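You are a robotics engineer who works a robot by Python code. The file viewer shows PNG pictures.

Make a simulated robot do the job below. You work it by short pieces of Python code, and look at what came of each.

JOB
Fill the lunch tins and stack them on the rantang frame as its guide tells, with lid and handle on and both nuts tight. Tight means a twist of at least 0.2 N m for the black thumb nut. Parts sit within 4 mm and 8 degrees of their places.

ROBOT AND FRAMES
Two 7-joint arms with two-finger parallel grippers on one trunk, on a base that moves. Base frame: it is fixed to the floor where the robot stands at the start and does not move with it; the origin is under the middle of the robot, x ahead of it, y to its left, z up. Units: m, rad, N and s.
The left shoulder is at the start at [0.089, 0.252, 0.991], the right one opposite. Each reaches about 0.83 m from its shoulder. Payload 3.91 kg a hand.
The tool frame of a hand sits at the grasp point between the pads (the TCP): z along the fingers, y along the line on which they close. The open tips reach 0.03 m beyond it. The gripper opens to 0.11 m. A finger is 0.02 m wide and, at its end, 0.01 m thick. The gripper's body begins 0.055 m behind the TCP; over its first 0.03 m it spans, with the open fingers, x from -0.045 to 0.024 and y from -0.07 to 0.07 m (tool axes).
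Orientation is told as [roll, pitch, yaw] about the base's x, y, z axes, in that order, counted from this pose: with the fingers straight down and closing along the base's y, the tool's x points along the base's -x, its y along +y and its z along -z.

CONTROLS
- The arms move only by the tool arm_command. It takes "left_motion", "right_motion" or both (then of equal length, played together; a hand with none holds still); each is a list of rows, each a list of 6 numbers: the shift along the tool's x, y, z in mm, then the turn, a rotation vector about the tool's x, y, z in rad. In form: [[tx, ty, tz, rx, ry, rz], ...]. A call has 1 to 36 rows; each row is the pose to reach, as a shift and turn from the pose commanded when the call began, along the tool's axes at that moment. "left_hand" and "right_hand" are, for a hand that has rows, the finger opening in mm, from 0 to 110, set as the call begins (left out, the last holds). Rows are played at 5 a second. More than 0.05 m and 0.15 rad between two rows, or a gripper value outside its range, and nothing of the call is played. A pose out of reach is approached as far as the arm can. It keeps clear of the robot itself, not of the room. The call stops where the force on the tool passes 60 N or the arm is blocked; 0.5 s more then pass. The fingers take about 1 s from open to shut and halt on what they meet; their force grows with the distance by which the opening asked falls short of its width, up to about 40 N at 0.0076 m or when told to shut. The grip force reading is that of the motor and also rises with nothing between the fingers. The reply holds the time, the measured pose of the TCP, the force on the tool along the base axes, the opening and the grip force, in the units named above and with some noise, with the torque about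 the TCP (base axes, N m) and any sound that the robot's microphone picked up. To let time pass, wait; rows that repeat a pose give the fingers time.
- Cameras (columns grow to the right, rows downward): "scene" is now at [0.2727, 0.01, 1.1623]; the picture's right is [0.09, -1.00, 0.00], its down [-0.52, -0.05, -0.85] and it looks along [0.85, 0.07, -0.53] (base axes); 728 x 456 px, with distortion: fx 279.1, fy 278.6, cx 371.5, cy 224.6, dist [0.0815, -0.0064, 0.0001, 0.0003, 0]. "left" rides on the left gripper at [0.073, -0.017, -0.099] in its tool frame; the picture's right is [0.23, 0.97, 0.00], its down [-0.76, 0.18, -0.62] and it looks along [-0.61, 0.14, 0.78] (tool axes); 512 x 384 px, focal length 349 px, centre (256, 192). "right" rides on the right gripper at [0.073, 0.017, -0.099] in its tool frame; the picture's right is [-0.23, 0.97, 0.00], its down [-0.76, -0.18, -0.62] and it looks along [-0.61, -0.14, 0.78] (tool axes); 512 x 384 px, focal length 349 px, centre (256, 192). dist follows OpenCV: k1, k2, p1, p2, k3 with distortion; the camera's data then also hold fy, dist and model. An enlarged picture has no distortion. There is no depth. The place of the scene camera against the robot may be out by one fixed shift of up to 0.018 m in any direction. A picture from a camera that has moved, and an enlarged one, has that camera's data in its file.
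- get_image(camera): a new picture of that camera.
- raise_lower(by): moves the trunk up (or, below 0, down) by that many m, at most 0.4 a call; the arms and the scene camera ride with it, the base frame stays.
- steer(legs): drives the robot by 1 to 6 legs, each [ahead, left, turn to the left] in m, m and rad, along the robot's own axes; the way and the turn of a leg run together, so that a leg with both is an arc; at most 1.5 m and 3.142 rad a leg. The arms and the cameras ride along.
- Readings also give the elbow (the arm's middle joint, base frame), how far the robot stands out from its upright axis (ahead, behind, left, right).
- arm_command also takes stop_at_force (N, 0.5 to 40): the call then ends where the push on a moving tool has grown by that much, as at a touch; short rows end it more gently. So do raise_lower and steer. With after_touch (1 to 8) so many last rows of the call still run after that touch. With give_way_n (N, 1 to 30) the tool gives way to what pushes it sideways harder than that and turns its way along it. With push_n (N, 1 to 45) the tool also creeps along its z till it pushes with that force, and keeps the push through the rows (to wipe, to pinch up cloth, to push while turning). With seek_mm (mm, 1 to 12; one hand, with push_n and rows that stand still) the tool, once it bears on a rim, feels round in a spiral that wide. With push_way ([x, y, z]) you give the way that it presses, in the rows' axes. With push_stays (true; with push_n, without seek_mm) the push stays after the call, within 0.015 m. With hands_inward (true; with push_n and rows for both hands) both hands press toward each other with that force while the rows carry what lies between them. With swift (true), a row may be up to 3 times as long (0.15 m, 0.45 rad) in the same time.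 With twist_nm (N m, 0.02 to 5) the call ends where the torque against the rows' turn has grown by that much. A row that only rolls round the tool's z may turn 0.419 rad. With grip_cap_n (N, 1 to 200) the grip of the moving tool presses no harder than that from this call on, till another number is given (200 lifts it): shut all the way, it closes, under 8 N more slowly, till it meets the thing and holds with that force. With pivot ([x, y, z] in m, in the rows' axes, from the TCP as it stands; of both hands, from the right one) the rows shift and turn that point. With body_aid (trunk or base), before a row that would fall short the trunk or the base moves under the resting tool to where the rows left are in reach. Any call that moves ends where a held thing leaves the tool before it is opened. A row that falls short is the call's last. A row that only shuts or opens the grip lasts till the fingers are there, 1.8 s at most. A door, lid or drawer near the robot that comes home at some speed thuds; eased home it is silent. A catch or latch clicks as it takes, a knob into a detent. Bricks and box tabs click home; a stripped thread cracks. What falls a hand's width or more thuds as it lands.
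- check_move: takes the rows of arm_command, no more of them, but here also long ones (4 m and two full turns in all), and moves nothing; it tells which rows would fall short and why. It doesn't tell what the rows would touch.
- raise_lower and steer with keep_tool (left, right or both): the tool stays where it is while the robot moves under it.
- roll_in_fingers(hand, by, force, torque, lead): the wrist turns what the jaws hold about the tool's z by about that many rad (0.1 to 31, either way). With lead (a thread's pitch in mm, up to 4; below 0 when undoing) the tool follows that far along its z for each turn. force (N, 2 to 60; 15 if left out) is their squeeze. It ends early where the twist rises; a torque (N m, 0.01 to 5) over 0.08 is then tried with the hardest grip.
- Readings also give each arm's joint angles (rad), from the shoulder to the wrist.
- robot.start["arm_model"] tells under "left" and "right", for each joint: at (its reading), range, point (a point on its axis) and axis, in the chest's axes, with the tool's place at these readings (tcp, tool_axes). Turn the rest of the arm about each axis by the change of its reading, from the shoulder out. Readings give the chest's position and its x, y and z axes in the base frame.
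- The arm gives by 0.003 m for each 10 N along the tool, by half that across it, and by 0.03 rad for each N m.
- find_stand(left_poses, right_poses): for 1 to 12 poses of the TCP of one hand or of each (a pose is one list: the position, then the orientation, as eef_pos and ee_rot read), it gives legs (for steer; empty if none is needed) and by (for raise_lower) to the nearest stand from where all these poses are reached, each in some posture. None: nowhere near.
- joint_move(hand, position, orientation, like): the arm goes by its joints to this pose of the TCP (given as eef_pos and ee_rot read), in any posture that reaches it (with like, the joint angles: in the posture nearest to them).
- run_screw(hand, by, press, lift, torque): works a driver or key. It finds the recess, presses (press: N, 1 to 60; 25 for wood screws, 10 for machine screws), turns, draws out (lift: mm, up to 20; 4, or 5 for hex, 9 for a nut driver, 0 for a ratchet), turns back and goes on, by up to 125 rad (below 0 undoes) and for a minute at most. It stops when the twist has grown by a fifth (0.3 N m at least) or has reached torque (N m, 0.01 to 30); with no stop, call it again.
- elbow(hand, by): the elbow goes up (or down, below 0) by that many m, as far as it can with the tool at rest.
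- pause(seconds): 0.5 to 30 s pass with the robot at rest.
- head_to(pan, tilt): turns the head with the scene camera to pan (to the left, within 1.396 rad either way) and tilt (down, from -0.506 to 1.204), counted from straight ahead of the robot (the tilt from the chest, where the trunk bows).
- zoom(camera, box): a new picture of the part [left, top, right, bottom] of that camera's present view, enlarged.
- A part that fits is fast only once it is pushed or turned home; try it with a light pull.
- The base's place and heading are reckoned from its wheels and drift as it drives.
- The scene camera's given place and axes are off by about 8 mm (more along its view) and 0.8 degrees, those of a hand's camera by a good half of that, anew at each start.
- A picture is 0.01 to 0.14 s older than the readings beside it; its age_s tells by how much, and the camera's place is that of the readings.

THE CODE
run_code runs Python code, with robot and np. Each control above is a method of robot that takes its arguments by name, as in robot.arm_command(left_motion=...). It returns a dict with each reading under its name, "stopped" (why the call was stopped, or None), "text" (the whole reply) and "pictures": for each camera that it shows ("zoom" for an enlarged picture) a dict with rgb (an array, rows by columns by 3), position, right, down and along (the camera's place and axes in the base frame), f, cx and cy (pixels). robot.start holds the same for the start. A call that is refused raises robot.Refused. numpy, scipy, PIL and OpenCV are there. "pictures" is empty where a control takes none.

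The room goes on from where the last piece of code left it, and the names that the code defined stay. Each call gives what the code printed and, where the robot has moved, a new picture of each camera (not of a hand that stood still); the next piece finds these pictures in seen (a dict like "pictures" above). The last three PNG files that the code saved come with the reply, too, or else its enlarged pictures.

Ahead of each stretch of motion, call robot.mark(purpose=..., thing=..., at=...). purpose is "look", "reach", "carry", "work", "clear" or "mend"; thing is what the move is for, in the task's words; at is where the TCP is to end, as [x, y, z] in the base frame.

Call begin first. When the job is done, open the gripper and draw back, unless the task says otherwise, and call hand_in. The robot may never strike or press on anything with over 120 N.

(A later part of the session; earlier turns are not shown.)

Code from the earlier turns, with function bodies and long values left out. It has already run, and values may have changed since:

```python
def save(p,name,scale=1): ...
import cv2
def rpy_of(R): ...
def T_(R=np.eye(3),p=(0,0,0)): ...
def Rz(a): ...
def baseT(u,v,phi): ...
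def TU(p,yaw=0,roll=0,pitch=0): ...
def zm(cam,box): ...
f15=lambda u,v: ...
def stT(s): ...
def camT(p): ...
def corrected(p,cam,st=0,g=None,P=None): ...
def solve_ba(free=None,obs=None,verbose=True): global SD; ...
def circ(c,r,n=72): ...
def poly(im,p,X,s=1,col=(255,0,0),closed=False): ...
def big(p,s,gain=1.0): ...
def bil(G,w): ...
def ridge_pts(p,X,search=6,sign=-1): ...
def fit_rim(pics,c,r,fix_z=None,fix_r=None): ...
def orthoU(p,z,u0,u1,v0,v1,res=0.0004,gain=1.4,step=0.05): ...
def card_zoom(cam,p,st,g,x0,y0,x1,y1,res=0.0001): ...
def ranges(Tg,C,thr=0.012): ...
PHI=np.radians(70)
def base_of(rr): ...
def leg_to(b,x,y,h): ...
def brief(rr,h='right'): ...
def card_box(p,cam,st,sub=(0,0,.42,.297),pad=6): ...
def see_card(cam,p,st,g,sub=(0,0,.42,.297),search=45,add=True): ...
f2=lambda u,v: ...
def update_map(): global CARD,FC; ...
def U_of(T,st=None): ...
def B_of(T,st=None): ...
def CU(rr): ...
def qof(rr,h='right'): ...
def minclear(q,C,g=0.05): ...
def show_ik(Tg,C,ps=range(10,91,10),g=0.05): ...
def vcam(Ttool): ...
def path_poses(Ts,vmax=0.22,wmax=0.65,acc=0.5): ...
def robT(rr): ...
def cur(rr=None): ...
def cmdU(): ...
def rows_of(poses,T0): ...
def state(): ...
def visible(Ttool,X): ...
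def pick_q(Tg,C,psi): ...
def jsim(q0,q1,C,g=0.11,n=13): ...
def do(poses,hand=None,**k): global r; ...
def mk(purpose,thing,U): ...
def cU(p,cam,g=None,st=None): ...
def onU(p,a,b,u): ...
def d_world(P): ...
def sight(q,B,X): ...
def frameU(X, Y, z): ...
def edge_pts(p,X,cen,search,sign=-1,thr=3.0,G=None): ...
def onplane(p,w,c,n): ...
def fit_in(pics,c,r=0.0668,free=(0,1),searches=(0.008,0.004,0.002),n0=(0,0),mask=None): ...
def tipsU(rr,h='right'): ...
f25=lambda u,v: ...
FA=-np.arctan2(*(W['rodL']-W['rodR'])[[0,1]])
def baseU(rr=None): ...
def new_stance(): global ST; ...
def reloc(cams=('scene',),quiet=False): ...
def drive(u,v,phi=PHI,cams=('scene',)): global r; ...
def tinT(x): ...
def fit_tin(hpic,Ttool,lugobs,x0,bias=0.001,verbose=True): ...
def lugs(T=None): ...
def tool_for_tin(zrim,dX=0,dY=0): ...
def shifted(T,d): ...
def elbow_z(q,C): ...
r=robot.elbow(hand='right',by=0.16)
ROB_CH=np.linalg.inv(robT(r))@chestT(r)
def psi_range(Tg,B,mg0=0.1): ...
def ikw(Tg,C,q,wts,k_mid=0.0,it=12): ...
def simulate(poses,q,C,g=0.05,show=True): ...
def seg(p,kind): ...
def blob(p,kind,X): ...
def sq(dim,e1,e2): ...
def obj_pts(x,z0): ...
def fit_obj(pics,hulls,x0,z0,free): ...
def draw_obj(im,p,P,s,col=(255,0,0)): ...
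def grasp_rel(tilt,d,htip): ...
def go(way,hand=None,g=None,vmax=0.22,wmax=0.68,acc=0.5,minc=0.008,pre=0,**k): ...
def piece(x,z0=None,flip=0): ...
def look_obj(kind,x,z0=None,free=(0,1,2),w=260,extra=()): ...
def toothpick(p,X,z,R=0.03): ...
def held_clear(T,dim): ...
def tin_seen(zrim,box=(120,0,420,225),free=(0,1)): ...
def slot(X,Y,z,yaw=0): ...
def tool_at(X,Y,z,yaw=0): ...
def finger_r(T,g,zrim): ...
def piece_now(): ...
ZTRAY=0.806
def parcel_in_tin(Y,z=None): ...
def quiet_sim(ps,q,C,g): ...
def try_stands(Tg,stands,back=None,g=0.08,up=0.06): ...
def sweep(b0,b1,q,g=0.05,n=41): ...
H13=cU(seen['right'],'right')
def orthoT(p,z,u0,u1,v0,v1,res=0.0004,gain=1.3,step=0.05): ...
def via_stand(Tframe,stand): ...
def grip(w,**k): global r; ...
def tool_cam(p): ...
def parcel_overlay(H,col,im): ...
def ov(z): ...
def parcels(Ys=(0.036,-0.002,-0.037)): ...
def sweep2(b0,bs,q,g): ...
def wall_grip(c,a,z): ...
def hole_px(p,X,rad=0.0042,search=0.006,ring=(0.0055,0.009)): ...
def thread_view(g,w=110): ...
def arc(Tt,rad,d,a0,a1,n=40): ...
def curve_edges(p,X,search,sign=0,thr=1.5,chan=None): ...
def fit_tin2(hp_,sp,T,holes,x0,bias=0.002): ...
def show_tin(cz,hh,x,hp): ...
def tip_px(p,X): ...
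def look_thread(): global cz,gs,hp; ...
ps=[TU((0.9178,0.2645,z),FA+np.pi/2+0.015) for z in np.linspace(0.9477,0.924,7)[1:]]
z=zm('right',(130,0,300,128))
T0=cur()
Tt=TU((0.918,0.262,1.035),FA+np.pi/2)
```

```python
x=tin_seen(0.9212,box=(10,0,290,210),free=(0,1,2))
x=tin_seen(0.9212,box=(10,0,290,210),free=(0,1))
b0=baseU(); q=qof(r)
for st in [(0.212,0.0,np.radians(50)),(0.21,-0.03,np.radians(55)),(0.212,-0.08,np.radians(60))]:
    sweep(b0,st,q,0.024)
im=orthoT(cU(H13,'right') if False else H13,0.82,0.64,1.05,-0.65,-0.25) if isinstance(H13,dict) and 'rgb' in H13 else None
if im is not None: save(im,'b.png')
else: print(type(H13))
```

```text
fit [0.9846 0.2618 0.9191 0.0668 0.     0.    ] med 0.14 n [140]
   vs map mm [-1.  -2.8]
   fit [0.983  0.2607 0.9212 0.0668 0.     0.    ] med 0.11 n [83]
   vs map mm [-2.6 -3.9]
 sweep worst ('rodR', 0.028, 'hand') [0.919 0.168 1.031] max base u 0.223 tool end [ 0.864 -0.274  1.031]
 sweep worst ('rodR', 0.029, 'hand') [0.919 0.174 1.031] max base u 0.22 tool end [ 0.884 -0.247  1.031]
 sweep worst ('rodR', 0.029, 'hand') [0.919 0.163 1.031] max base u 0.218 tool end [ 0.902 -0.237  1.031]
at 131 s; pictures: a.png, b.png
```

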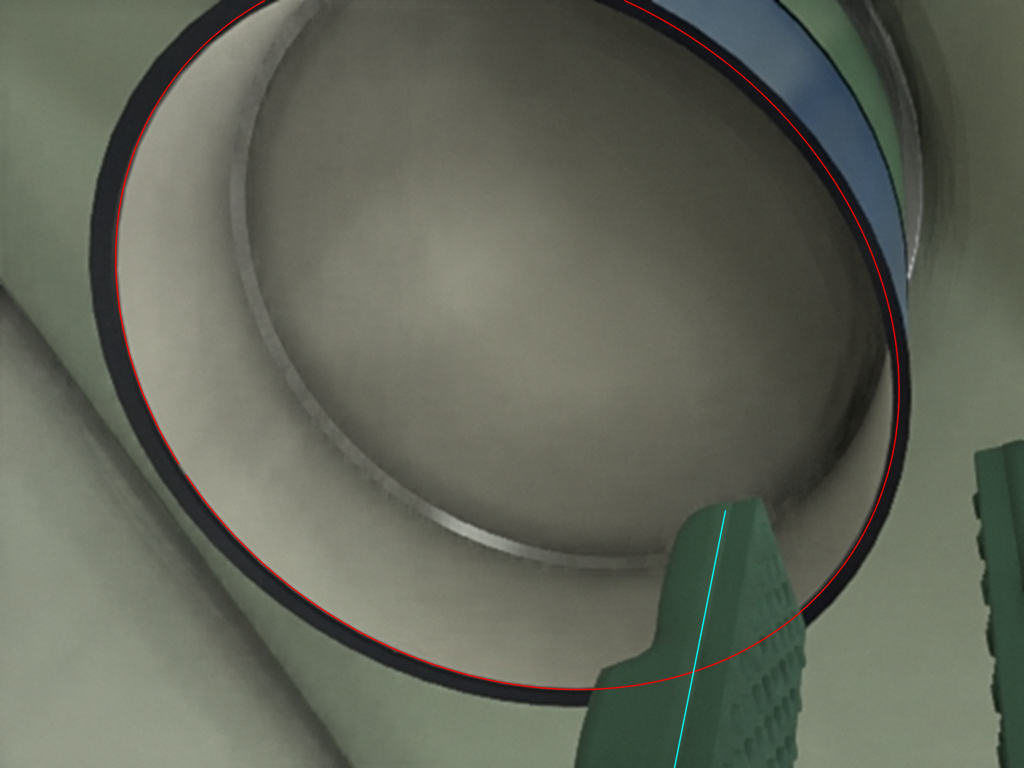

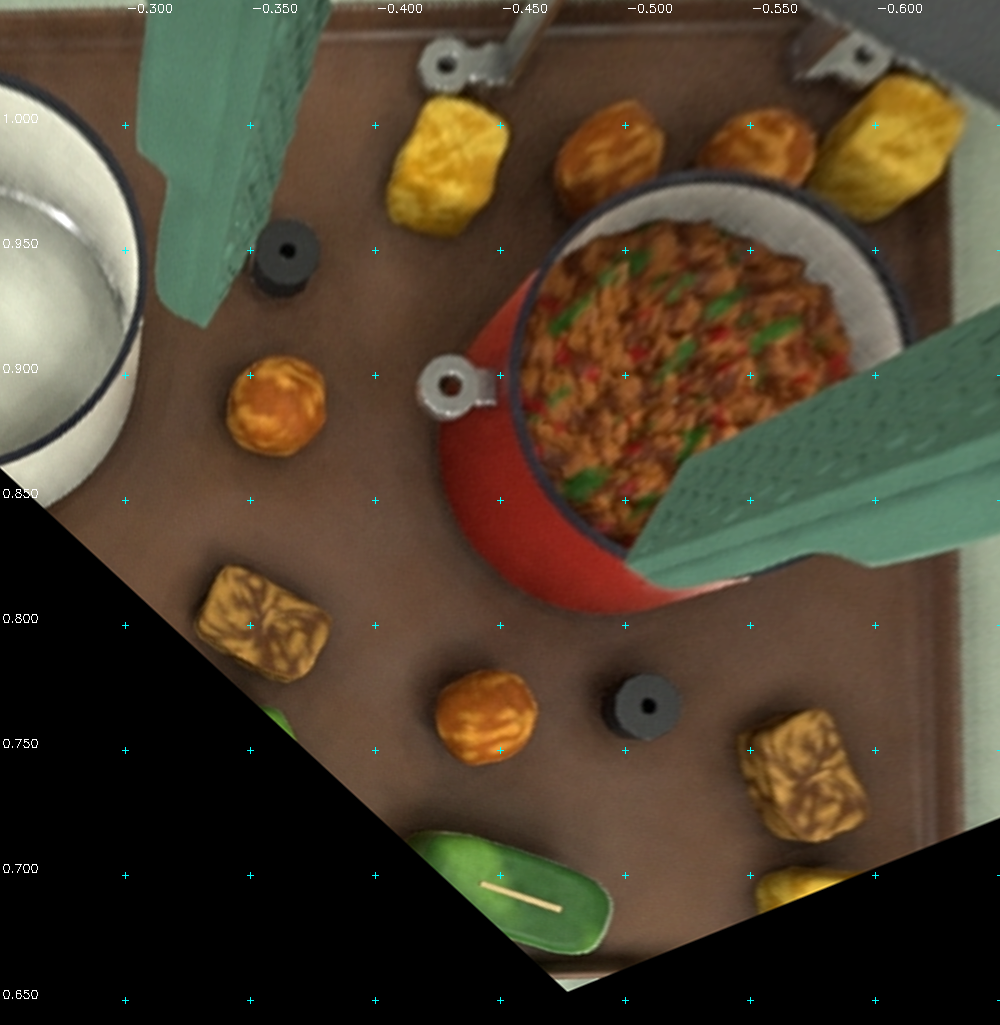

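```python
mk('reach','brown piece (tempeh) 1',[0.799,-0.353,0.84])
gs=drive(0.21,-0.03,np.radians(52))
```

```text
leg [-0.2873 -0.1622 -0.3135]
t 133.3 stopped None | tcp [0.9179, -0.0089, 1.034] [0.003, -0.003, 1.542] F [0.7, -0.8, 1.0] Tq [-0.07, -0.01, -0.01] grip 0.0232 0.1 q [1.155, 2.142, -1.171, 1.754, 1.922, -1.243, -0.693] base [0.212, 0.0341, 1.213]
scene S114 card matches 57
rms 0.49 n 57 bad []
('st', 11) [-1.7  3.5 -3.3] +- [0.7 0.8 1.1]
  base [ 0.2119 -0.0269  0.9097]
  U tcp [ 0.8728 -0.2788  1.034 ] rpy [ 0.003 -0.003  1.239] psi 63 clear ('shelf', 0.106, 'fore')
at 133 s; pictures: scene, right, left, 332_zoom.png
```

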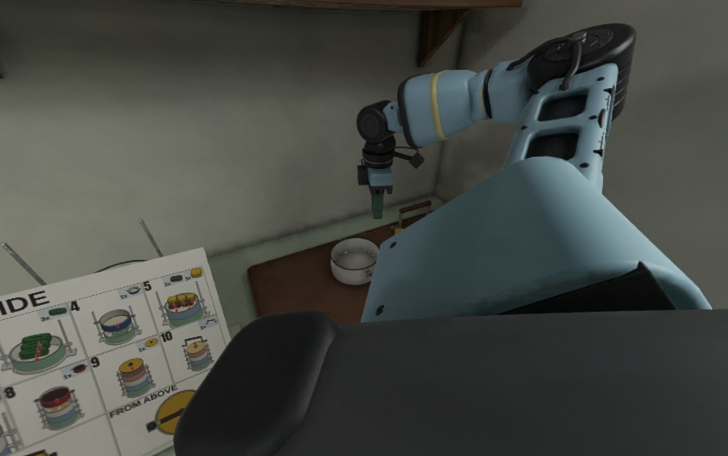

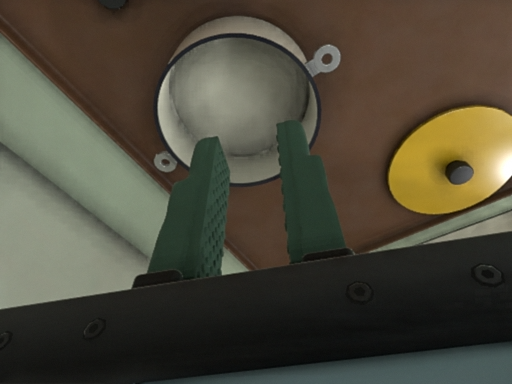

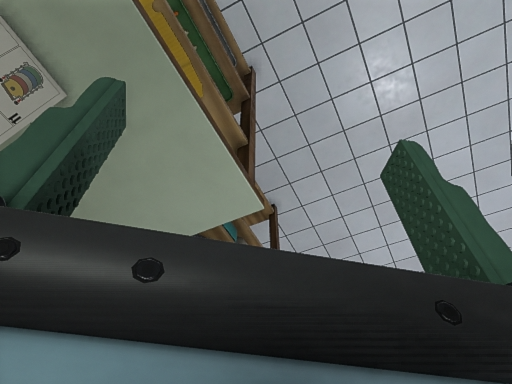

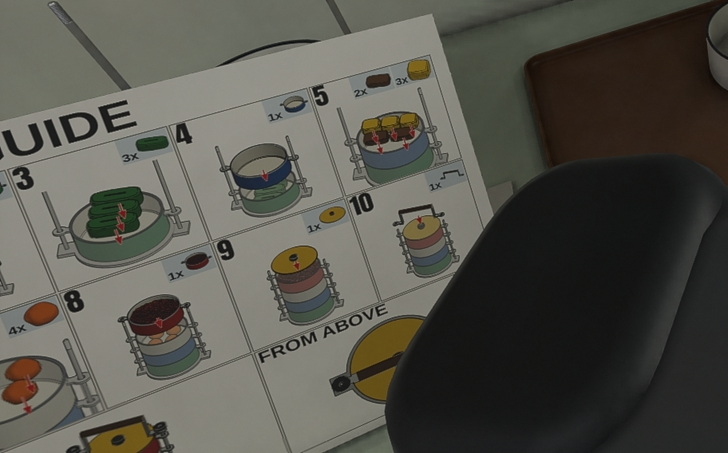

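```python
PW1=cU(seen['right'],'right')
x,_,_=fit_in([PW1],[0.9115,-0.2403,0.863],free=(0,1))
Tp=TU((0.797,-0.356,0.885),np.radians(60))
mk('reach','brown piece (tempeh) 1',[0.797,-0.356,0.839])
_=go([TU((0.825,-0.33,0.96),np.radians(64)),Tp],hand=52)
```

```text
fit [ 0.9143 -0.2401  0.863   0.0668  0.      0.    ] med 0.27 n [148]
 plan 7 rows, worst ('shelf', 0.112, 'fore') psi 44 
t 135.1 stopped None | tcp [0.869, -0.1064, 0.8848] [0.0, 0.0, 1.349] F [0.5, 0.2, -0.1] Tq [0.0, -0.02, 0.02] grip 0.0523 0.1 q [1.201, 2.159, -1.738, 1.852, 1.822, -0.735, -0.592] base [0.212, 0.034, 1.213]
   > right joints allow a turn about the tool's z of: [4.189, -2.443]
  U tcp [ 0.797  -0.3573  0.8848] rpy [0.    0.    1.046] psi 42 clear ('shelf', 0.226, 'fore')
at 135 s; pictures: scene, right
```

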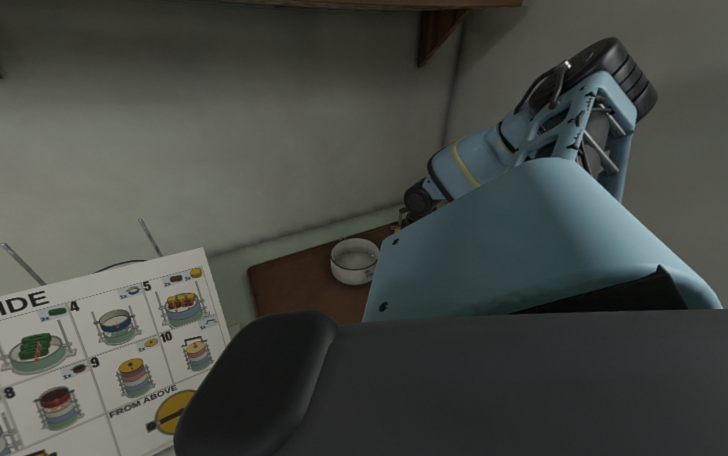

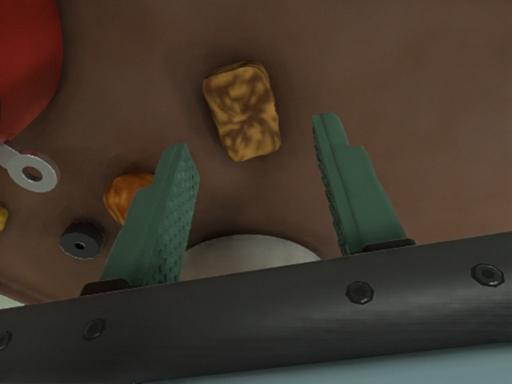

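```python
zb1=cU(zm('right',(160,45,330,173)),'right')
a=cv2.GaussianBlur(np.asarray(zb1['rgb']),(0,0),1.2).astype(np.float32)
ratio=a[...,2]/(a[...,0]+1)
im=np.hstack([big(zb1,1,1.5),cv2.cvtColor(np.clip(ratio*300,0,255).astype(np.uint8),cv2.COLOR_GRAY2RGB)]); save(im,'a.png')
print(np.percentile(ratio[150:250,200:300],[1,50,99]),np.percentile(ratio[:,:80],[1,50,99]))
```

```text
[0.2471 0.3194 0.3854] [0.4923 0.5417 1.1321]
at 135 s; pictures: a.png
```

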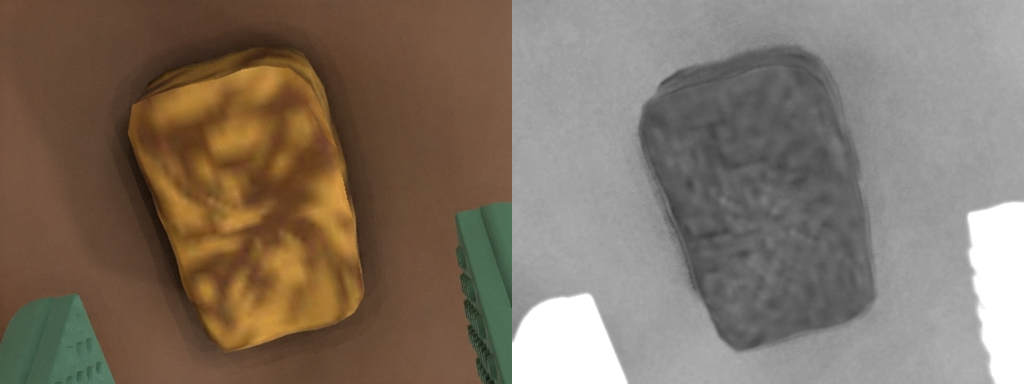

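```python
_seg0=seg
def seg(p,kind):
    if kind=='brown':
        a=cv2.GaussianBlur(np.asarray(p['rgb']),(0,0),1.2).astype(np.float32); ratio=a[...,2]/(a[...,0]+1)
        return cv2.morphologyEx((ratio<0.41).astype(np.uint8),cv2.MORPH_OPEN,np.ones((3,3),np.uint8))
    return _seg0(p,kind)
x0=[0.799,-0.353,np.radians(60),0.046,0.032,0.016,0.3,0.25]
h1=blob(zb1,'brown',[0.799,-0.353,0.815])
xb=fit_obj([zb1],[h1],x0,ZTRAY,(0,1,2,3,4,6))
h2=blob(H13,'brown',[0.799,-0.353,0.815])
xb2=fit_obj([H13],[h2],xb,ZTRAY,(0,1,2))
xb3=fit_obj([zb1,H13],[h1,h2],xb,ZTRAY,(0,1,2,3,4,5,6))
im=big(zb1,2,1.4); draw_obj(im,zb1,obj_pts(xb,ZTRAY),2); cv2.polylines(im,[(h1*2).astype(np.int32)],True,(0,255,255),1); save(im,'a.png')
print(np.degrees(xb[2]))
```

```text
obj [ 0.8005 -0.3606  1.0755  0.0501  0.0344  0.016   0.4275  0.25  ] med 0.25 max 1.0
   obj [ 0.8019 -0.3551  1.0399  0.0501  0.0344  0.016   0.4275  0.25  ] med 0.5 max 2.6
   obj [ 0.8036 -0.3573  1.0502  0.0564  0.0382 -0.0001  0.5209  0.25  ] med 0.46 max 2.6
61.621804944552736
at 135 s; pictures: a.png
```

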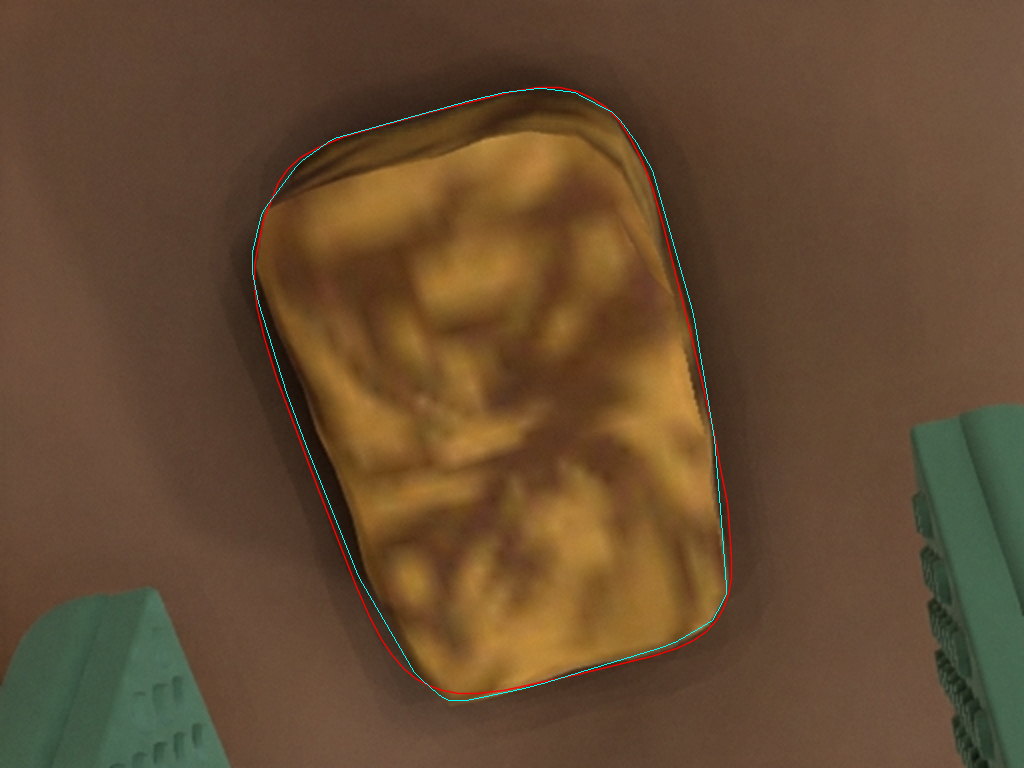

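```python
ψ=xb[2]-0.01
Tg=TU((xb[0],xb[1],ZTRAY+0.033),ψ); Tg=shifted(Tg,0.006*Tg[:3,0])
mk('reach','brown piece (tempeh) 1',Tg)
_=go([shifted(Tg,[0,0,0.02]),Tg],vmax=0.12,g=0.052)
zb=cU(zm('right',(130,60,400,262)),'right'); im=big(zb,2,1.4); draw_obj(im,zb,obj_pts(xb,ZTRAY),2); save(im,'a.png')
```

```text
plan 3 rows, worst ('shelf', 0.231, 'fore') psi 37 
t 136.2 stopped None | tcp [0.8726, -0.1129, 0.8381] [0.001, 0.0, 1.367] F [-0.1, -0.5, 0.2] Tq [0.0, -0.01, -0.03] grip 0.0523 0.1 q [1.222, 2.056, -1.862, 1.766, 1.824, -0.627, -0.625] base [0.212, 0.034, 1.213]
   > right joints allow a turn about the tool's z of: [4.363, -2.269]
  U tcp [ 0.7985 -0.3646  0.8381] rpy [0.001 0.    1.064] psi 38 clear ('shelf', 0.237, 'fore')
at 136 s; pictures: scene, right, a.png
```

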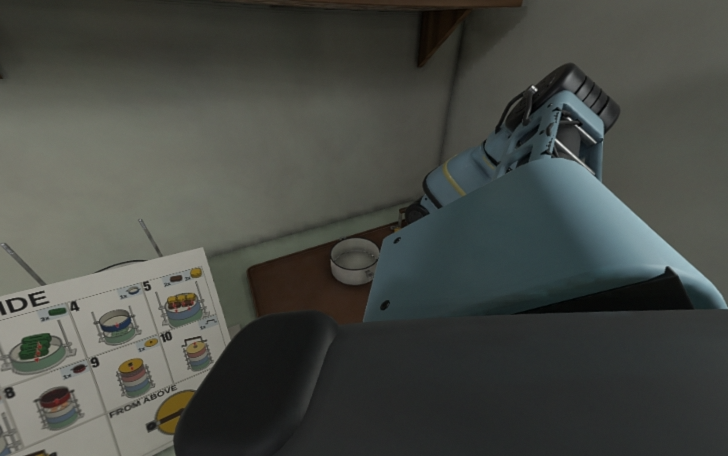

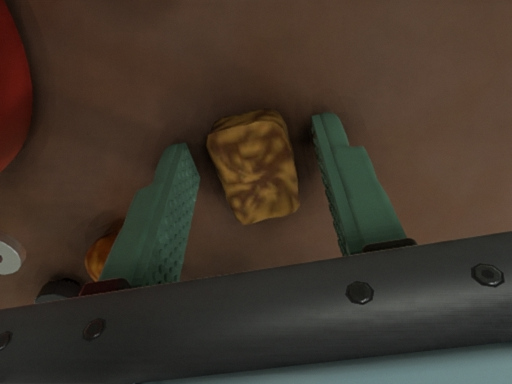

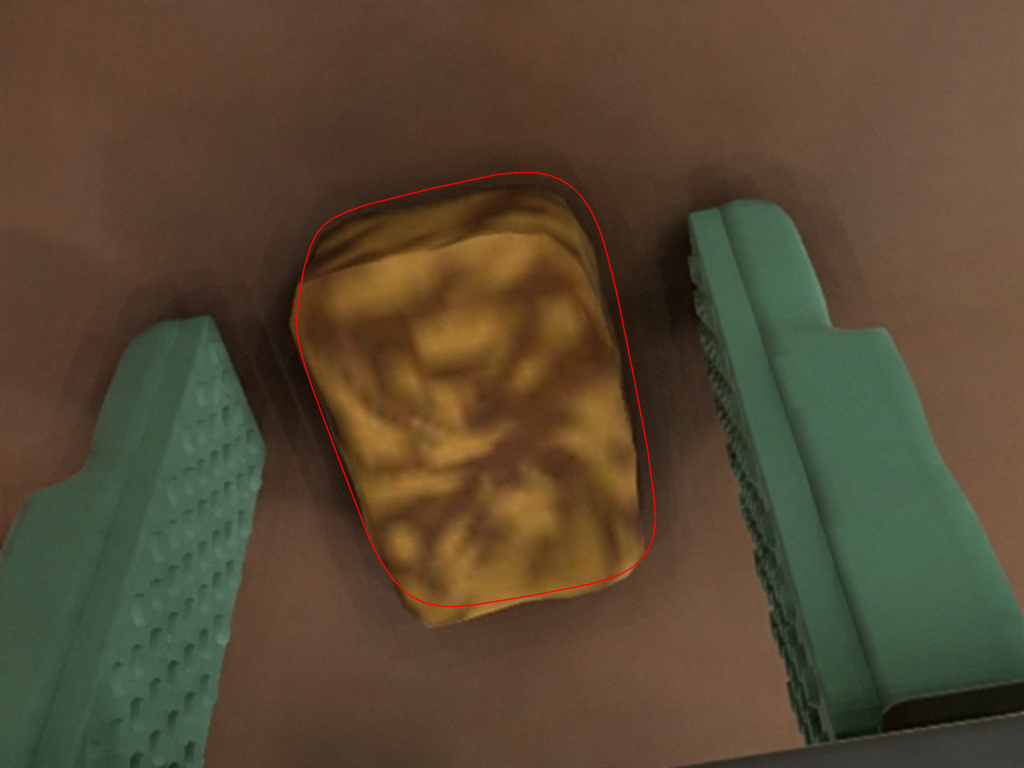

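```python
grip(0,grip_cap_n=12)
if r['right_finger_force']<8: grip(0)
zb=cU(zm('right',(130,60,400,262)),'right'); h=blob(zb,'brown',[xb[0],xb[1],0.815])
xg=fit_obj([zb],[h],xb,ZTRAY,(0,1,2,5))
im=big(zb,2,1.4); draw_obj(im,zb,obj_pts(xg,ZTRAY),2); save(im,'a.png')
print(np.linalg.inv(cur())@T_(Rz(xg[2]),(xg[0],xg[1],ZTRAY)))
```

```text
t 138.3 stopped None | tcp [0.8724, -0.1142, 0.8376] [0.001, 0.0, 1.367] F [0.2, -0.6, -0.5] Tq [0.01, 0.0, -0.01] grip 0.027 5.4 q [1.218, 2.058, -1.862, 1.77, 1.82, -0.623, -0.621] base [0.212, 0.034, 1.213]
   > right joints allow a turn about the tool's z of: [4.363, -2.269]
t 138.7 stopped None | tcp [0.8724, -0.1142, 0.8376] [0.001, 0.0, 1.367] F [1.1, 0.5, 0.4] Tq [-0.03, 0.01, 0.03] grip 0.0255 9.2 q [1.218, 2.058, -1.862, 1.77, 1.82, -0.623, -0.621] base [0.212, 0.034, 1.213]
   > right joints allow a turn about the tool's z of: [4.363, -2.269]
   obj [ 0.8028 -0.3595  0.8798  0.0501  0.0344  0.0125  0.4275  0.25  ] med 0.79 max 6.3
[[-0.9832 -0.1828 -0.     -0.0078]
 [-0.1828  0.9832  0.001  -0.0013]
 [-0.0002  0.001  -1.      0.0316]
 [ 0.      0.      0.      1.    ]]
at 139 s; pictures: scene, right, a.png
```

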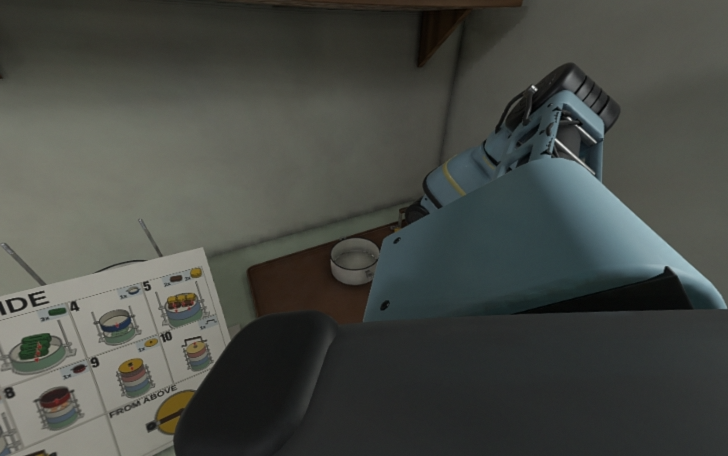

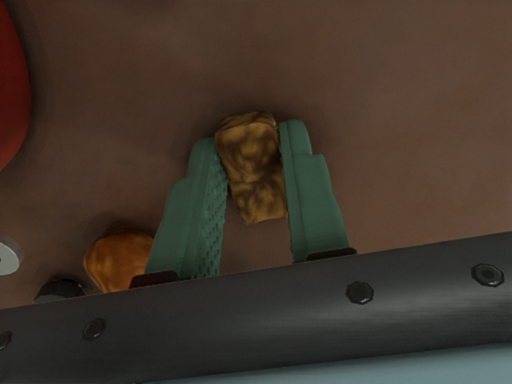

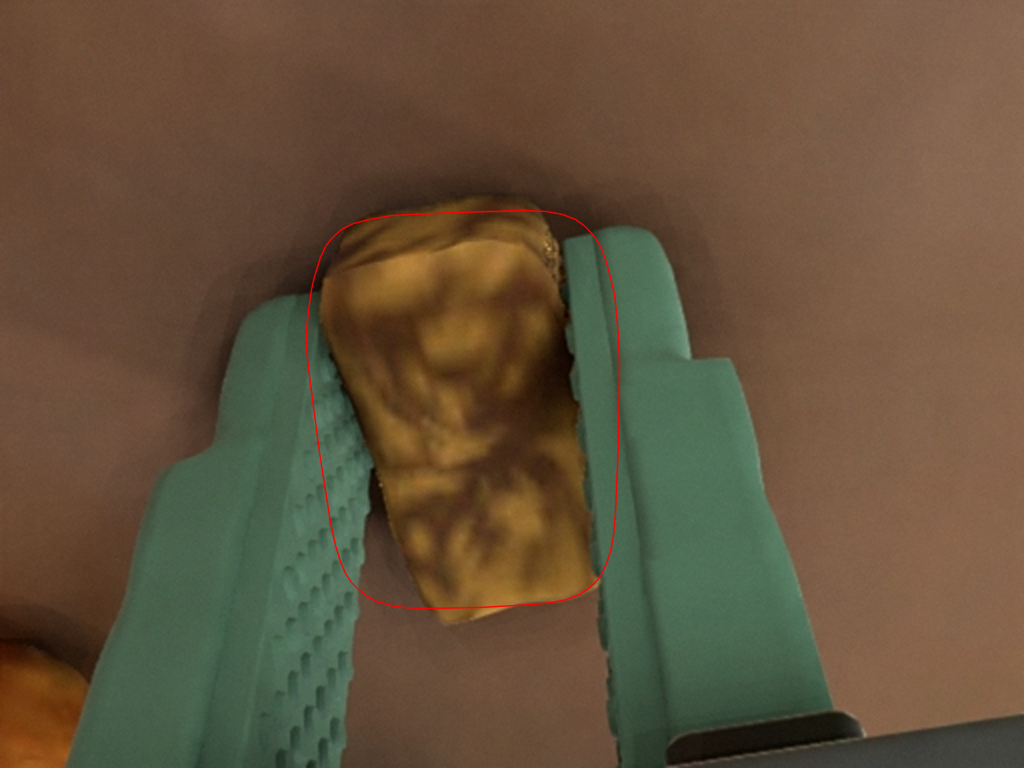

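```python
HELD=np.linalg.inv(TU((0,0,0.0316),0))@T_(p=(0.008,0,0))   # piece frame (z up, x = -tool x) in the tool frame
print(HELD)
ZF1=0.9212-0.048
TC=np.array([0.9842,0.2635])
Tpl=tool_at(-27,0,0) if False else tool_at(-0.027,-0.019,ZF1,np.pi/2)
print(Tpl[:3,3],rpy_of(Tpl[:3,:3]),finger_r(Tpl,0.036,0.9212))
Ttr=TU((0.925,0.262,1.04),FA+np.pi/2)
for v in(0.26,0.30,0.34):
    st=(0.21,v,PHI); Tv=via_stand(Ttr,st); C=CU(r)
    q=simulate(path_poses([cur(),shifted(cur(),[0,0,0.06]),Tv]),qof(r),C,0.03)
    sweep(baseU(),st,q,0.03)
    C2=baseT(*st)@ROB_CH
    q2=simulate(path_poses([Ttr,shifted(Tpl,[0,0,0.075]),Tpl]),q,C2,0.03)
```

```text
[[-1.      0.      0.     -0.008 ]
 [ 0.      1.      0.      0.    ]
 [ 0.      0.     -1.      0.0316]
 [ 0.      0.      0.      1.    ]]
[0.9657 0.283  0.9048] [0.     0.     1.5453] 0.0622
 sim end q [ 1.08  2.06 -1.04  1.71  1.9  -1.29 -0.61] psi 66 worst ('shelf', 0.092, 'fore', 8) joint margin 0.30
 sweep worst ('rodR', 0.019, 'hand') [0.93  0.176 1.038] max base u 0.222 tool end [0.924 0.265 1.038]
 sim end q [ 1.01  1.78 -1.19  1.47  1.82 -1.07 -0.67] psi 60 worst ('rodR', 0.019, 'hand', 3) joint margin 0.52
 sim end q [ 1.12  2.14 -1.14  1.72  1.94 -1.25 -0.71] psi 63 worst ('shelf', 0.098, 'fore', 7) joint margin 0.29
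 sweep worst ('rodR', 0.02, 'hand') [0.928 0.183 1.038] max base u 0.224 tool end [0.924 0.265 1.038]
 sim end q [ 1.08  1.85 -1.33  1.48  1.87 -1.02 -0.75] psi 56 worst ('rodR', 0.019, 'hand', 3) joint margin 0.44
 sim end q [ 1.16  2.21 -1.23  1.72  1.97 -1.22 -0.81] psi 60 worst ('shelf', 0.106, 'fore', 7) joint margin 0.28
 sweep worst ('rodR', 0.021, 'hand') [0.927 0.177 1.038] max base u 0.225 tool end [0.924 0.265 1.038]
 sim end q [ 1.16  1.92 -1.46  1.48  1.92 -0.99 -0.84] psi 53 worst ('rodR', 0.019, 'hand', 3) joint margin 0.38
at 139 s; pictures: none, as the robot has not moved
```

```python
STF=(0.21,0.30,PHI)
Ttr=TU((0.92,0.262,1.04),FA+np.pi/2)
mk('carry','brown piece (tempeh) 1',Tpl)
_=go([shifted(cur(),[0,0,0.06]),via_stand(Ttr,STF)],hand=0,g=0.03,grip_cap_n=6)
```

```text
plan 8 rows, worst ('shelf', 0.1, 'fore') psi 62 
t 140.8 stopped None | tcp [0.9208, -0.0109, 1.0416] [-0.002, 0.004, 1.54] F [-1.3, -0.1, 0.0] Tq [0.0, -0.05, 0.01] grip 0.0241 6.5 q [1.115, 2.15, -1.138, 1.744, 1.941, -1.246, -0.7] base [0.212, 0.034, 1.213]
   > right joints allow a turn about the tool's z of: [4.189, -2.269]
  U tcp [ 0.8749 -0.2816  1.0416] rpy [-0.002  0.004  1.237] psi 62 clear ('shelf', 0.099, 'fore')
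at 141 s; pictures: scene, right
```

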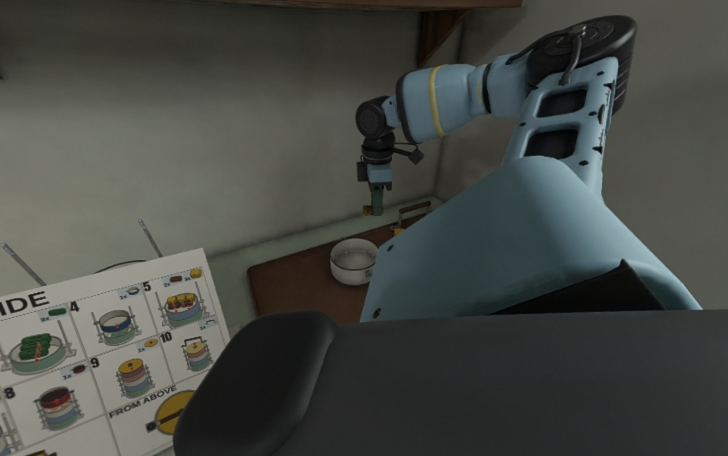

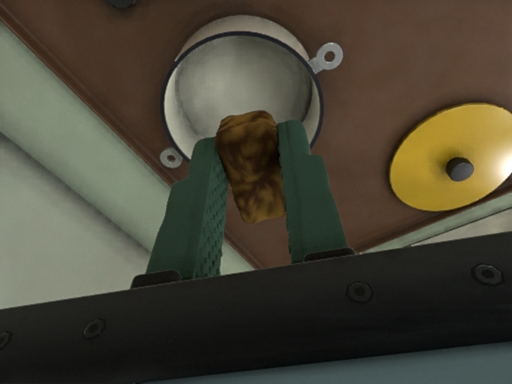

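```python
sweep(baseU(),STF,qof(r),0.03)
gs=drive(*STF)
z=zm('scene',(335,165,425,235)); save(big(z,1,1.6),'a.png')
```

```text
sweep worst ('rodR', 0.025, 'hand') [0.924 0.184 1.038] max base u 0.224 tool end [0.919 0.265 1.038]
leg [0.2864 0.1606 0.3121]
t 143.3 stopped None | tcp [0.7977, 0.5211, 1.0411] [-0.001, -0.002, 1.854] F [0.0, 0.2, -1.2] Tq [0.0, -0.03, 0.01] grip 0.0241 5.8 q [1.121, 2.154, -1.145, 1.745, 1.944, -1.239, -0.703] base [0.1105, 0.3397, 1.526]
scene S115 card matches 44
rms 0.37 n 44 bad []
('st', 12) [-0.5  5.9 -4.7] +- [1.1 1.1 1.5]
  base [0.2086 0.2967 1.2213]
  U tcp [0.9186 0.2636 1.0411] rpy [-0.001 -0.002  1.549] psi 62 clear ('guide', 0.048, 'hand')
at 143 s; pictures: scene, right, left, a.png
```

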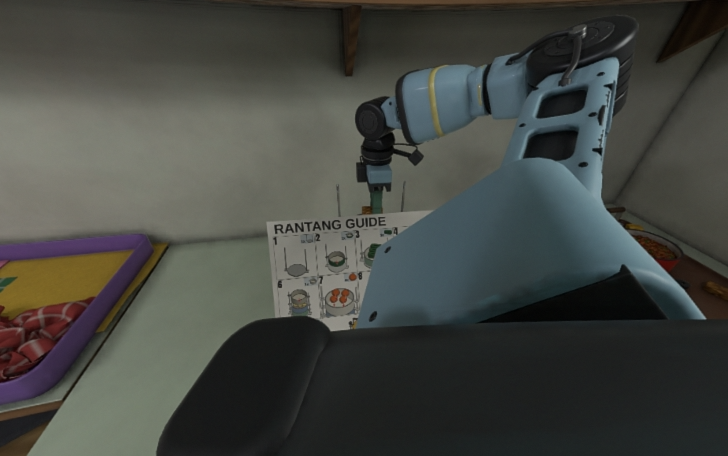

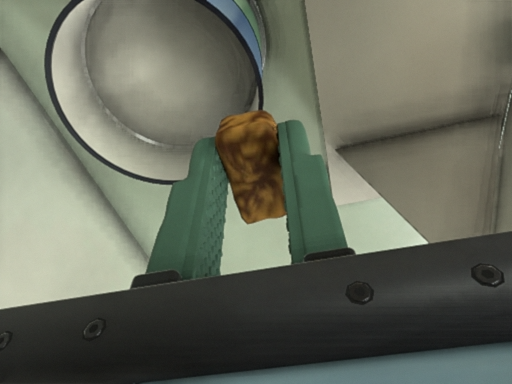

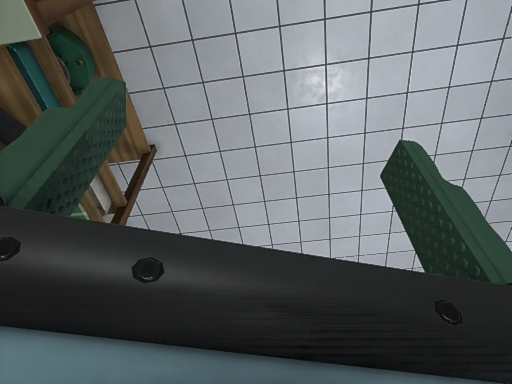

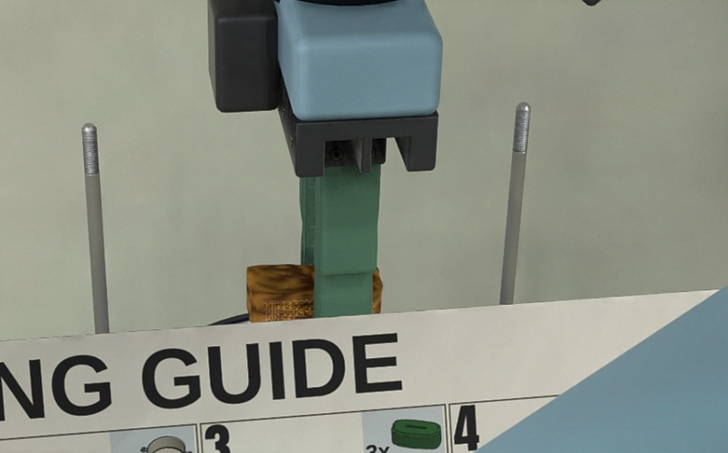

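```python
HELD[0,3]=-0.009
x=tin_seen(0.920,box=(10,0,290,210),free=(0,1,2))
TC=np.array([0.9842,0.2635])
Tpl=tool_at(-0.027,-0.019,ZF1,np.pi/2)
_=go([shifted(Tpl,[-0.008,-0.003,0.10]),shifted(Tpl,[0,0,0.058])],vmax=0.16,g=0.026)
x=tin_seen(0.9205,box=(0,0,400,300),free=(0,1,2))
```

```text
fit [0.9858 0.2633 0.9206 0.0668 0.     0.    ] med 0.12 n [114]
   vs map mm [ 0.2 -1.3]
 plan 5 rows, worst ('rodR', 0.02, 'hand') psi 61 
t 144.7 stopped None | tcp [0.8359, 0.553, 0.9621] [0.001, -0.002, 1.854] F [-0.2, -0.4, -0.2] Tq [0.02, 0.02, 0.03] grip 0.0241 6.3 q [1.066, 1.932, -1.213, 1.518, 1.894, -1.14, -0.756] base [0.1104, 0.3399, 1.526]
   > right joints allow a turn about the tool's z of: [4.189, -2.269]
  U tcp [0.9646 0.2825 0.9621] rpy [ 0.001 -0.002  1.549] psi 60 clear ('rodR', 0.018, 'hand')
   fit [0.9853 0.2624 0.9211 0.0668 0.     0.    ] med 0.08 n [93]
   vs map mm [-0.3 -2.2]
at 145 s; pictures: scene, right, a.png
```

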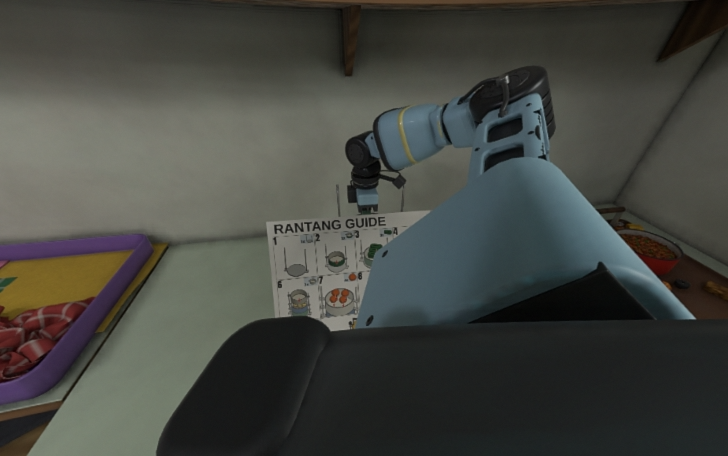

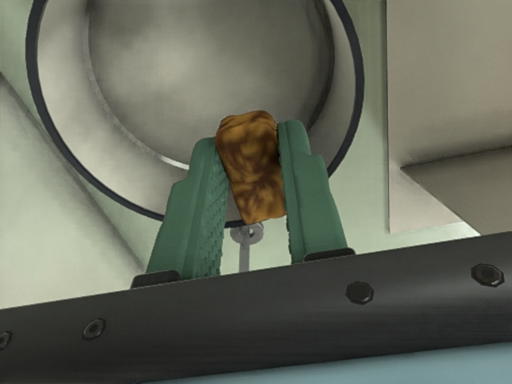

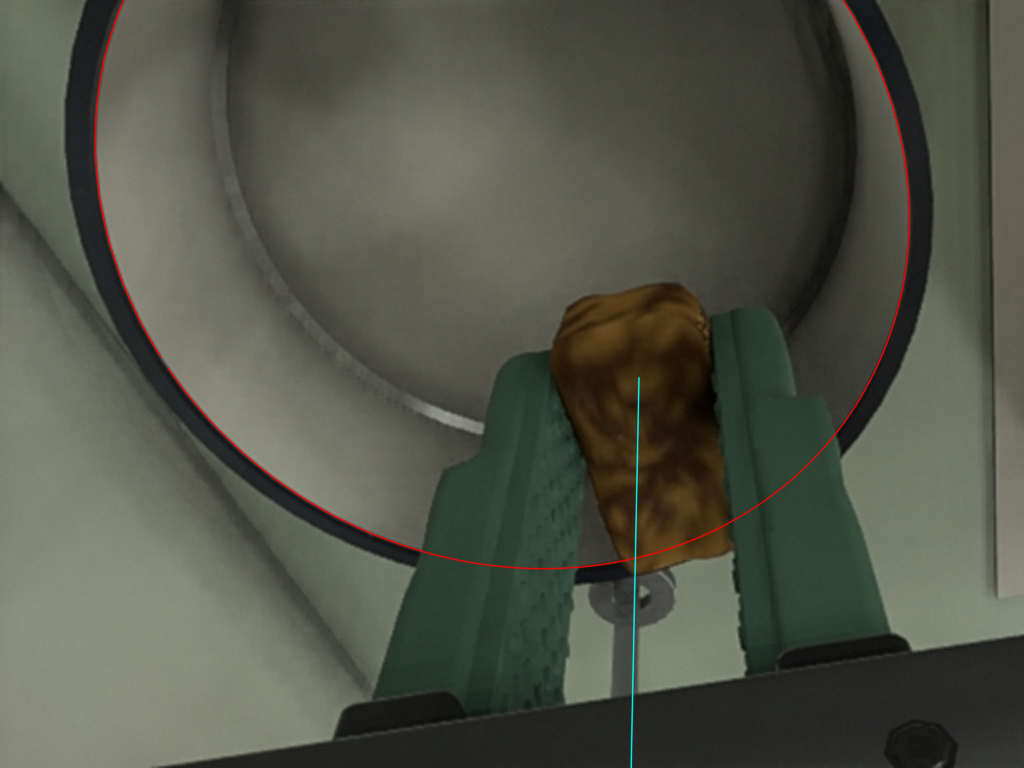

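```python
TC=np.array([0.9853,0.2626])
Tpl=tool_at(-0.027,-0.019,ZF1,np.pi/2)
ps=[shifted(Tpl,[0,0,z]) for z in (0.05,0.04,0.03,0.02,0.012,0.006,0.002,-0.001,-0.004)]
_=go([shifted(Tpl,[0,0,0.045]),shifted(Tpl,[0,0,0.010])],vmax=0.1,g=0.026)
_=do([shifted(Tpl,[0,0,z]) for z in (0.006,0.003,0.0,-0.002,-0.004)],stop_at_force=2)
piece_now()
```

```text
plan 4 rows, worst ('rodR', 0.017, 'hand') psi 56 
t 145.8 stopped None | tcp [0.8396, 0.5532, 0.9157] [-0.001, -0.001, 1.846] F [0.0, 0.6, 0.3] Tq [-0.05, 0.02, 0.0] grip 0.0241 6.0 q [1.044, 1.862, -1.295, 1.473, 1.894, -1.035, -0.761] base [0.1104, 0.3399, 1.526]
   > right joints allow a turn about the tool's z of: [3.84, -2.269]
  U tcp [0.9682 0.2816 0.9157] rpy [-0.001 -0.001  1.541] psi 56 clear ('rodR', 0.014, 'hand')
t 147.3 stopped stopped in row 5 (right hand): the force on the tool changed by as much as was asked; the commanded pose now lies on the row's line, as far along as the tool got | tcp [0.8398, 0.5515, 0.9048] [-0.001, -0.001, 1.846] F [0.4, 0.4, 0.5] Tq [0.0, 0.01, -0.01] grip 0.0242 5.9 q [1.037, 1.854, -1.316, 1.473, 1.895, -1.005, -0.761] base [0.1104, 0.3399, 1.526]
   > right joints allow a turn about the tool's z of: [3.84, -2.269]
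   > stopped in row 5 (right hand): the force on the tool changed by as much as was asked; the commanded pose now lies on the row's line, as far along as the tool got
  U tcp [0.9679 0.2799 0.9048] rpy [-0.001 -0.001  1.541] psi 55 clear ('rodR', 0.014, 'hand')
  piece Y,-X,z [-0.0178  0.0259  0.8732] rot [-0.    -0.002  1.567]
at 147 s; pictures: scene, right
```

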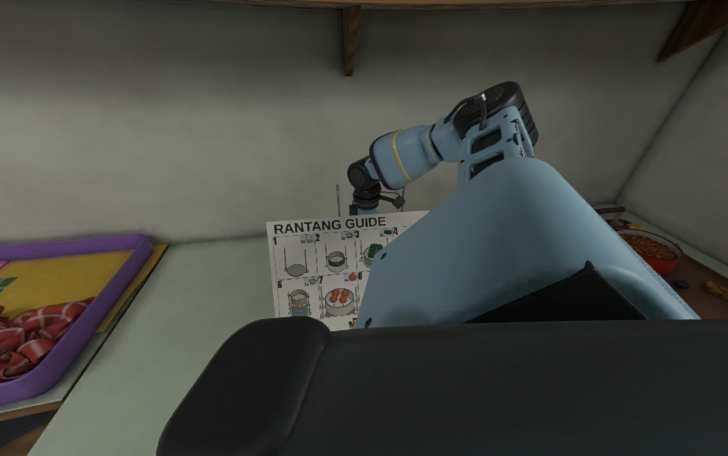

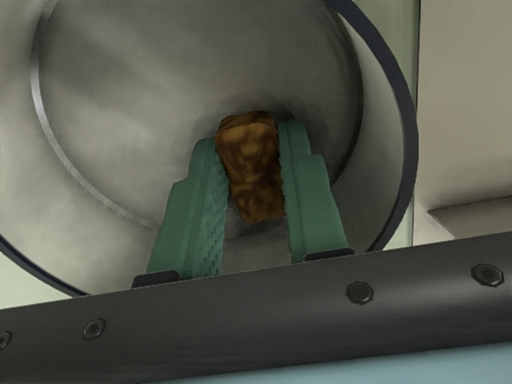

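```python
def rim_now(zr):
    global TC
    p=cU(robot.get_image(camera='right')['pictures']['right'],'right')
    x,rg,_=fit_in([p],[*TC,zr],free=(0,1),searches=(0.004,0.002,0.001),mask=lambda p,w:(w[:,1]<290-w[:,0]*0.15)&((w[:,0]<135)|(w[:,0]>365)|(w[:,1]<100)))
    im=big(p,2,1.3); poly(im,p,rg,2); save(im,'a.png'); return x
x=rim_now(0.9211); TC0=TC.copy(); TC=x[:2].copy(); piece_now(); print(finger_r(cur(),0.039,0.9211))
```

```text
fit [0.985  0.2612 0.9211 0.0668 0.     0.    ] med 0.11 n [44]
  piece Y,-X,z [-0.0175  0.0273  0.8732] rot [-0.    -0.002  1.567]
0.062
at 147 s; pictures: a.png
```

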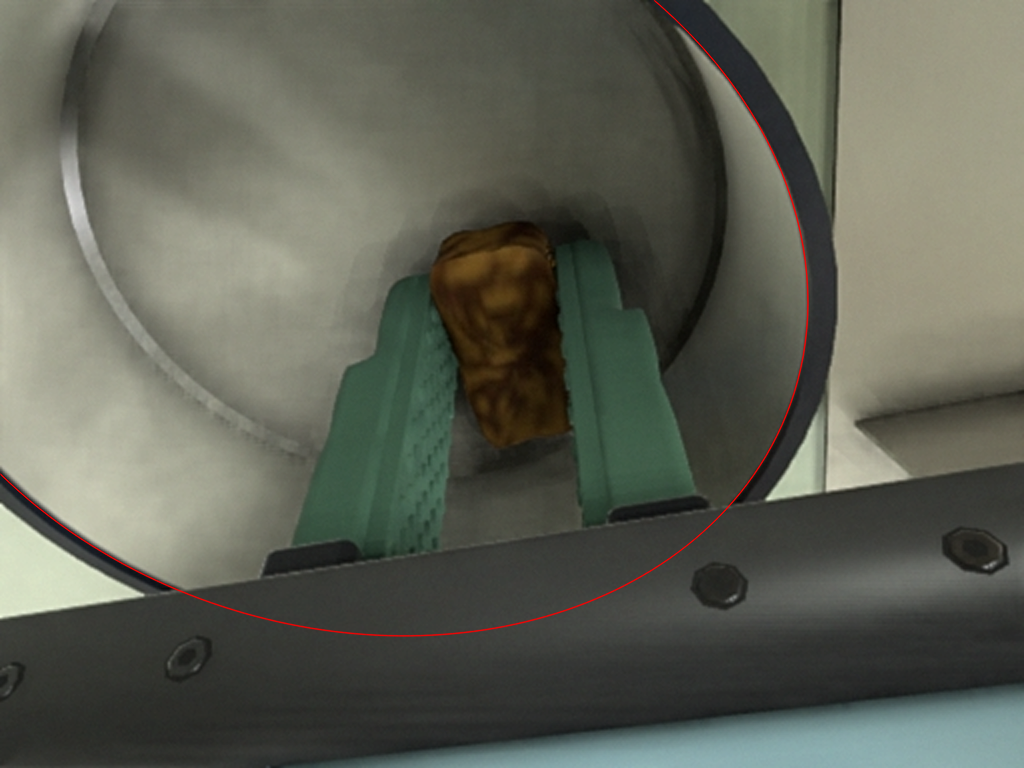

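```python
T0=cur(); Tt=TU((0.922,0.262,1.04),np.radians(50))
mk('clear','brown piece (tempeh) 1',Tt)
_=go([shifted(T0,[0,0,0.03]),shifted(T0,[0,0,0.06]),TU((0.945,0.272,1.005),np.radians(78)),Tt],hand=40,pre=2,g=0.04)
try_stands(TU((0.738,-0.566,0.839),np.radians(15)),[(-0.25,55),(-0.2,50),(-0.12,45),(-0.1,40),(-0.05,40),(0.0,35),(-0.05,35)],g=0.05)
```

```text
plan 11 rows, worst ('rodR', 0.015, 'hand') psi 60 
t 150.1 stopped None | tcp [0.8018, 0.5203, 1.0407] [0.0, 0.007, 1.179] F [-0.1, -0.3, 0.0] Tq [0.01, -0.01, 0.0] grip 0.0406 0.0 q [1.014, 2.175, -1.117, 1.731, 2.007, -1.187, -0.063] base [0.1104, 0.3399, 1.526]
   > right joints allow a turn about the tool's z of: [3.491, -2.967]
  U tcp [0.9223 0.2616 1.0407] rpy [0.    0.007 0.874] psi 57 clear ('guide', 0.051, 'hand')
-0.25 55 rows 10 psi 31 -> 58 True margin 0.08 0.08 clear 0.020 q4 2.00 from [ 0.89 -0.47]
-0.2 50 rows 9 psi 33 -> 59 True margin 0.14 0.14 clear 0.043 q4 1.91 from [ 0.87 -0.48]
-0.12 45 rows 9 psi 36 -> 59 True margin 0.21 0.21 clear 0.073 q4 1.71 from [ 0.84 -0.45]
-0.1 40 rows 8 psi 38 -> 61 True margin 0.31 0.31 clear 0.074 q4 1.66 from [ 0.81 -0.49]
-0.05 40 rows 9 psi 39 -> 60 True margin 0.30 0.30 clear 0.088 q4 1.50 from [ 0.81 -0.44]
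0.0 35 rows 9 psi 39 -> 62 True margin 0.38 0.39 clear 0.094 q4 1.32 from [ 0.78 -0.44]
-0.05 35 rows 8 psi 40 -> 62 True margin 0.38 0.39 clear 0.083 q4 1.51 from [ 0.78 -0.49]
at 150 s; pictures: scene, right
```

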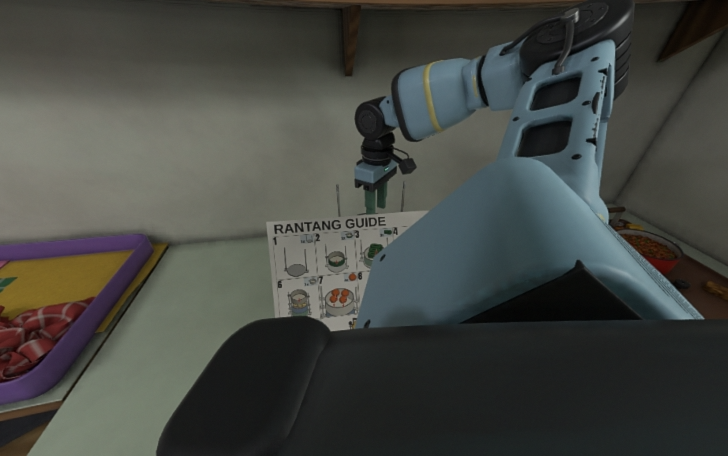

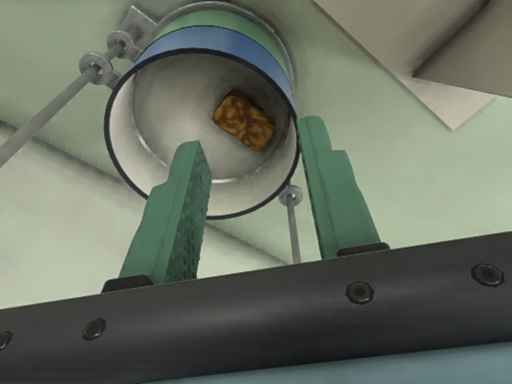

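```python
def in_tin(p,kind,X,Y,dim,ang,zf,zr,free=(0,1,2)):
    xr,rg,_=fit_in([p],[*TC,zr],free=(0,1),searches=(0.004,0.002,0.001))
    c=T_(Rz(FA),(xr[0],xr[1],zf)); U=c@[Y,-X,0,1]
    h=blob(p,kind,[U[0],U[1],zf+dim[2]/2]); x=fit_obj([p],[h],[U[0],U[1],ang+FA,*dim],zf,free)
    d=np.linalg.inv(c)@[x[0],x[1],zf,1]; print('  ->',kind,'X %.1f Y %.1f ang %.1f'%(-d[1]*1000,d[0]*1000,np.degrees(x[2]-FA)),'dims',(x[3:6]*1000).round(1)); return x,rg
z=cU(zm('right',(85,40,325,220)),'right')
x,rg=in_tin(z,'brown',-0.027,-0.018,[0.050,0.034,0.018,0.43,0.25],np.pi/2,ZF1,0.9211,free=(0,1,2,3,4))
im=big(z,2,1.3); poly(im,z,rg,2); draw_obj(im,z,obj_pts(x,ZF1),2); save(im,'a.png')
st=(0.205,-0.05,np.radians(40)); sweep(baseU(),st,qof(r),0.04)
```

```text
fit [0.9857 0.2651 0.9211 0.0668 0.     0.    ] med 0.26 n [131]
   obj [0.967  0.2872 1.5317 0.049  0.0316 0.018  0.43   0.25  ] med 0.25 max 1.2
  -> brown X -21.7 Y -19.2 ang 89.2 dims [49.  31.6 18. ]
 sweep worst ('rodR', 0.026, 'hand') [0.925 0.188 1.037] max base u 0.23 tool end [ 0.803 -0.438  1.037]
at 150 s; pictures: a.png
```

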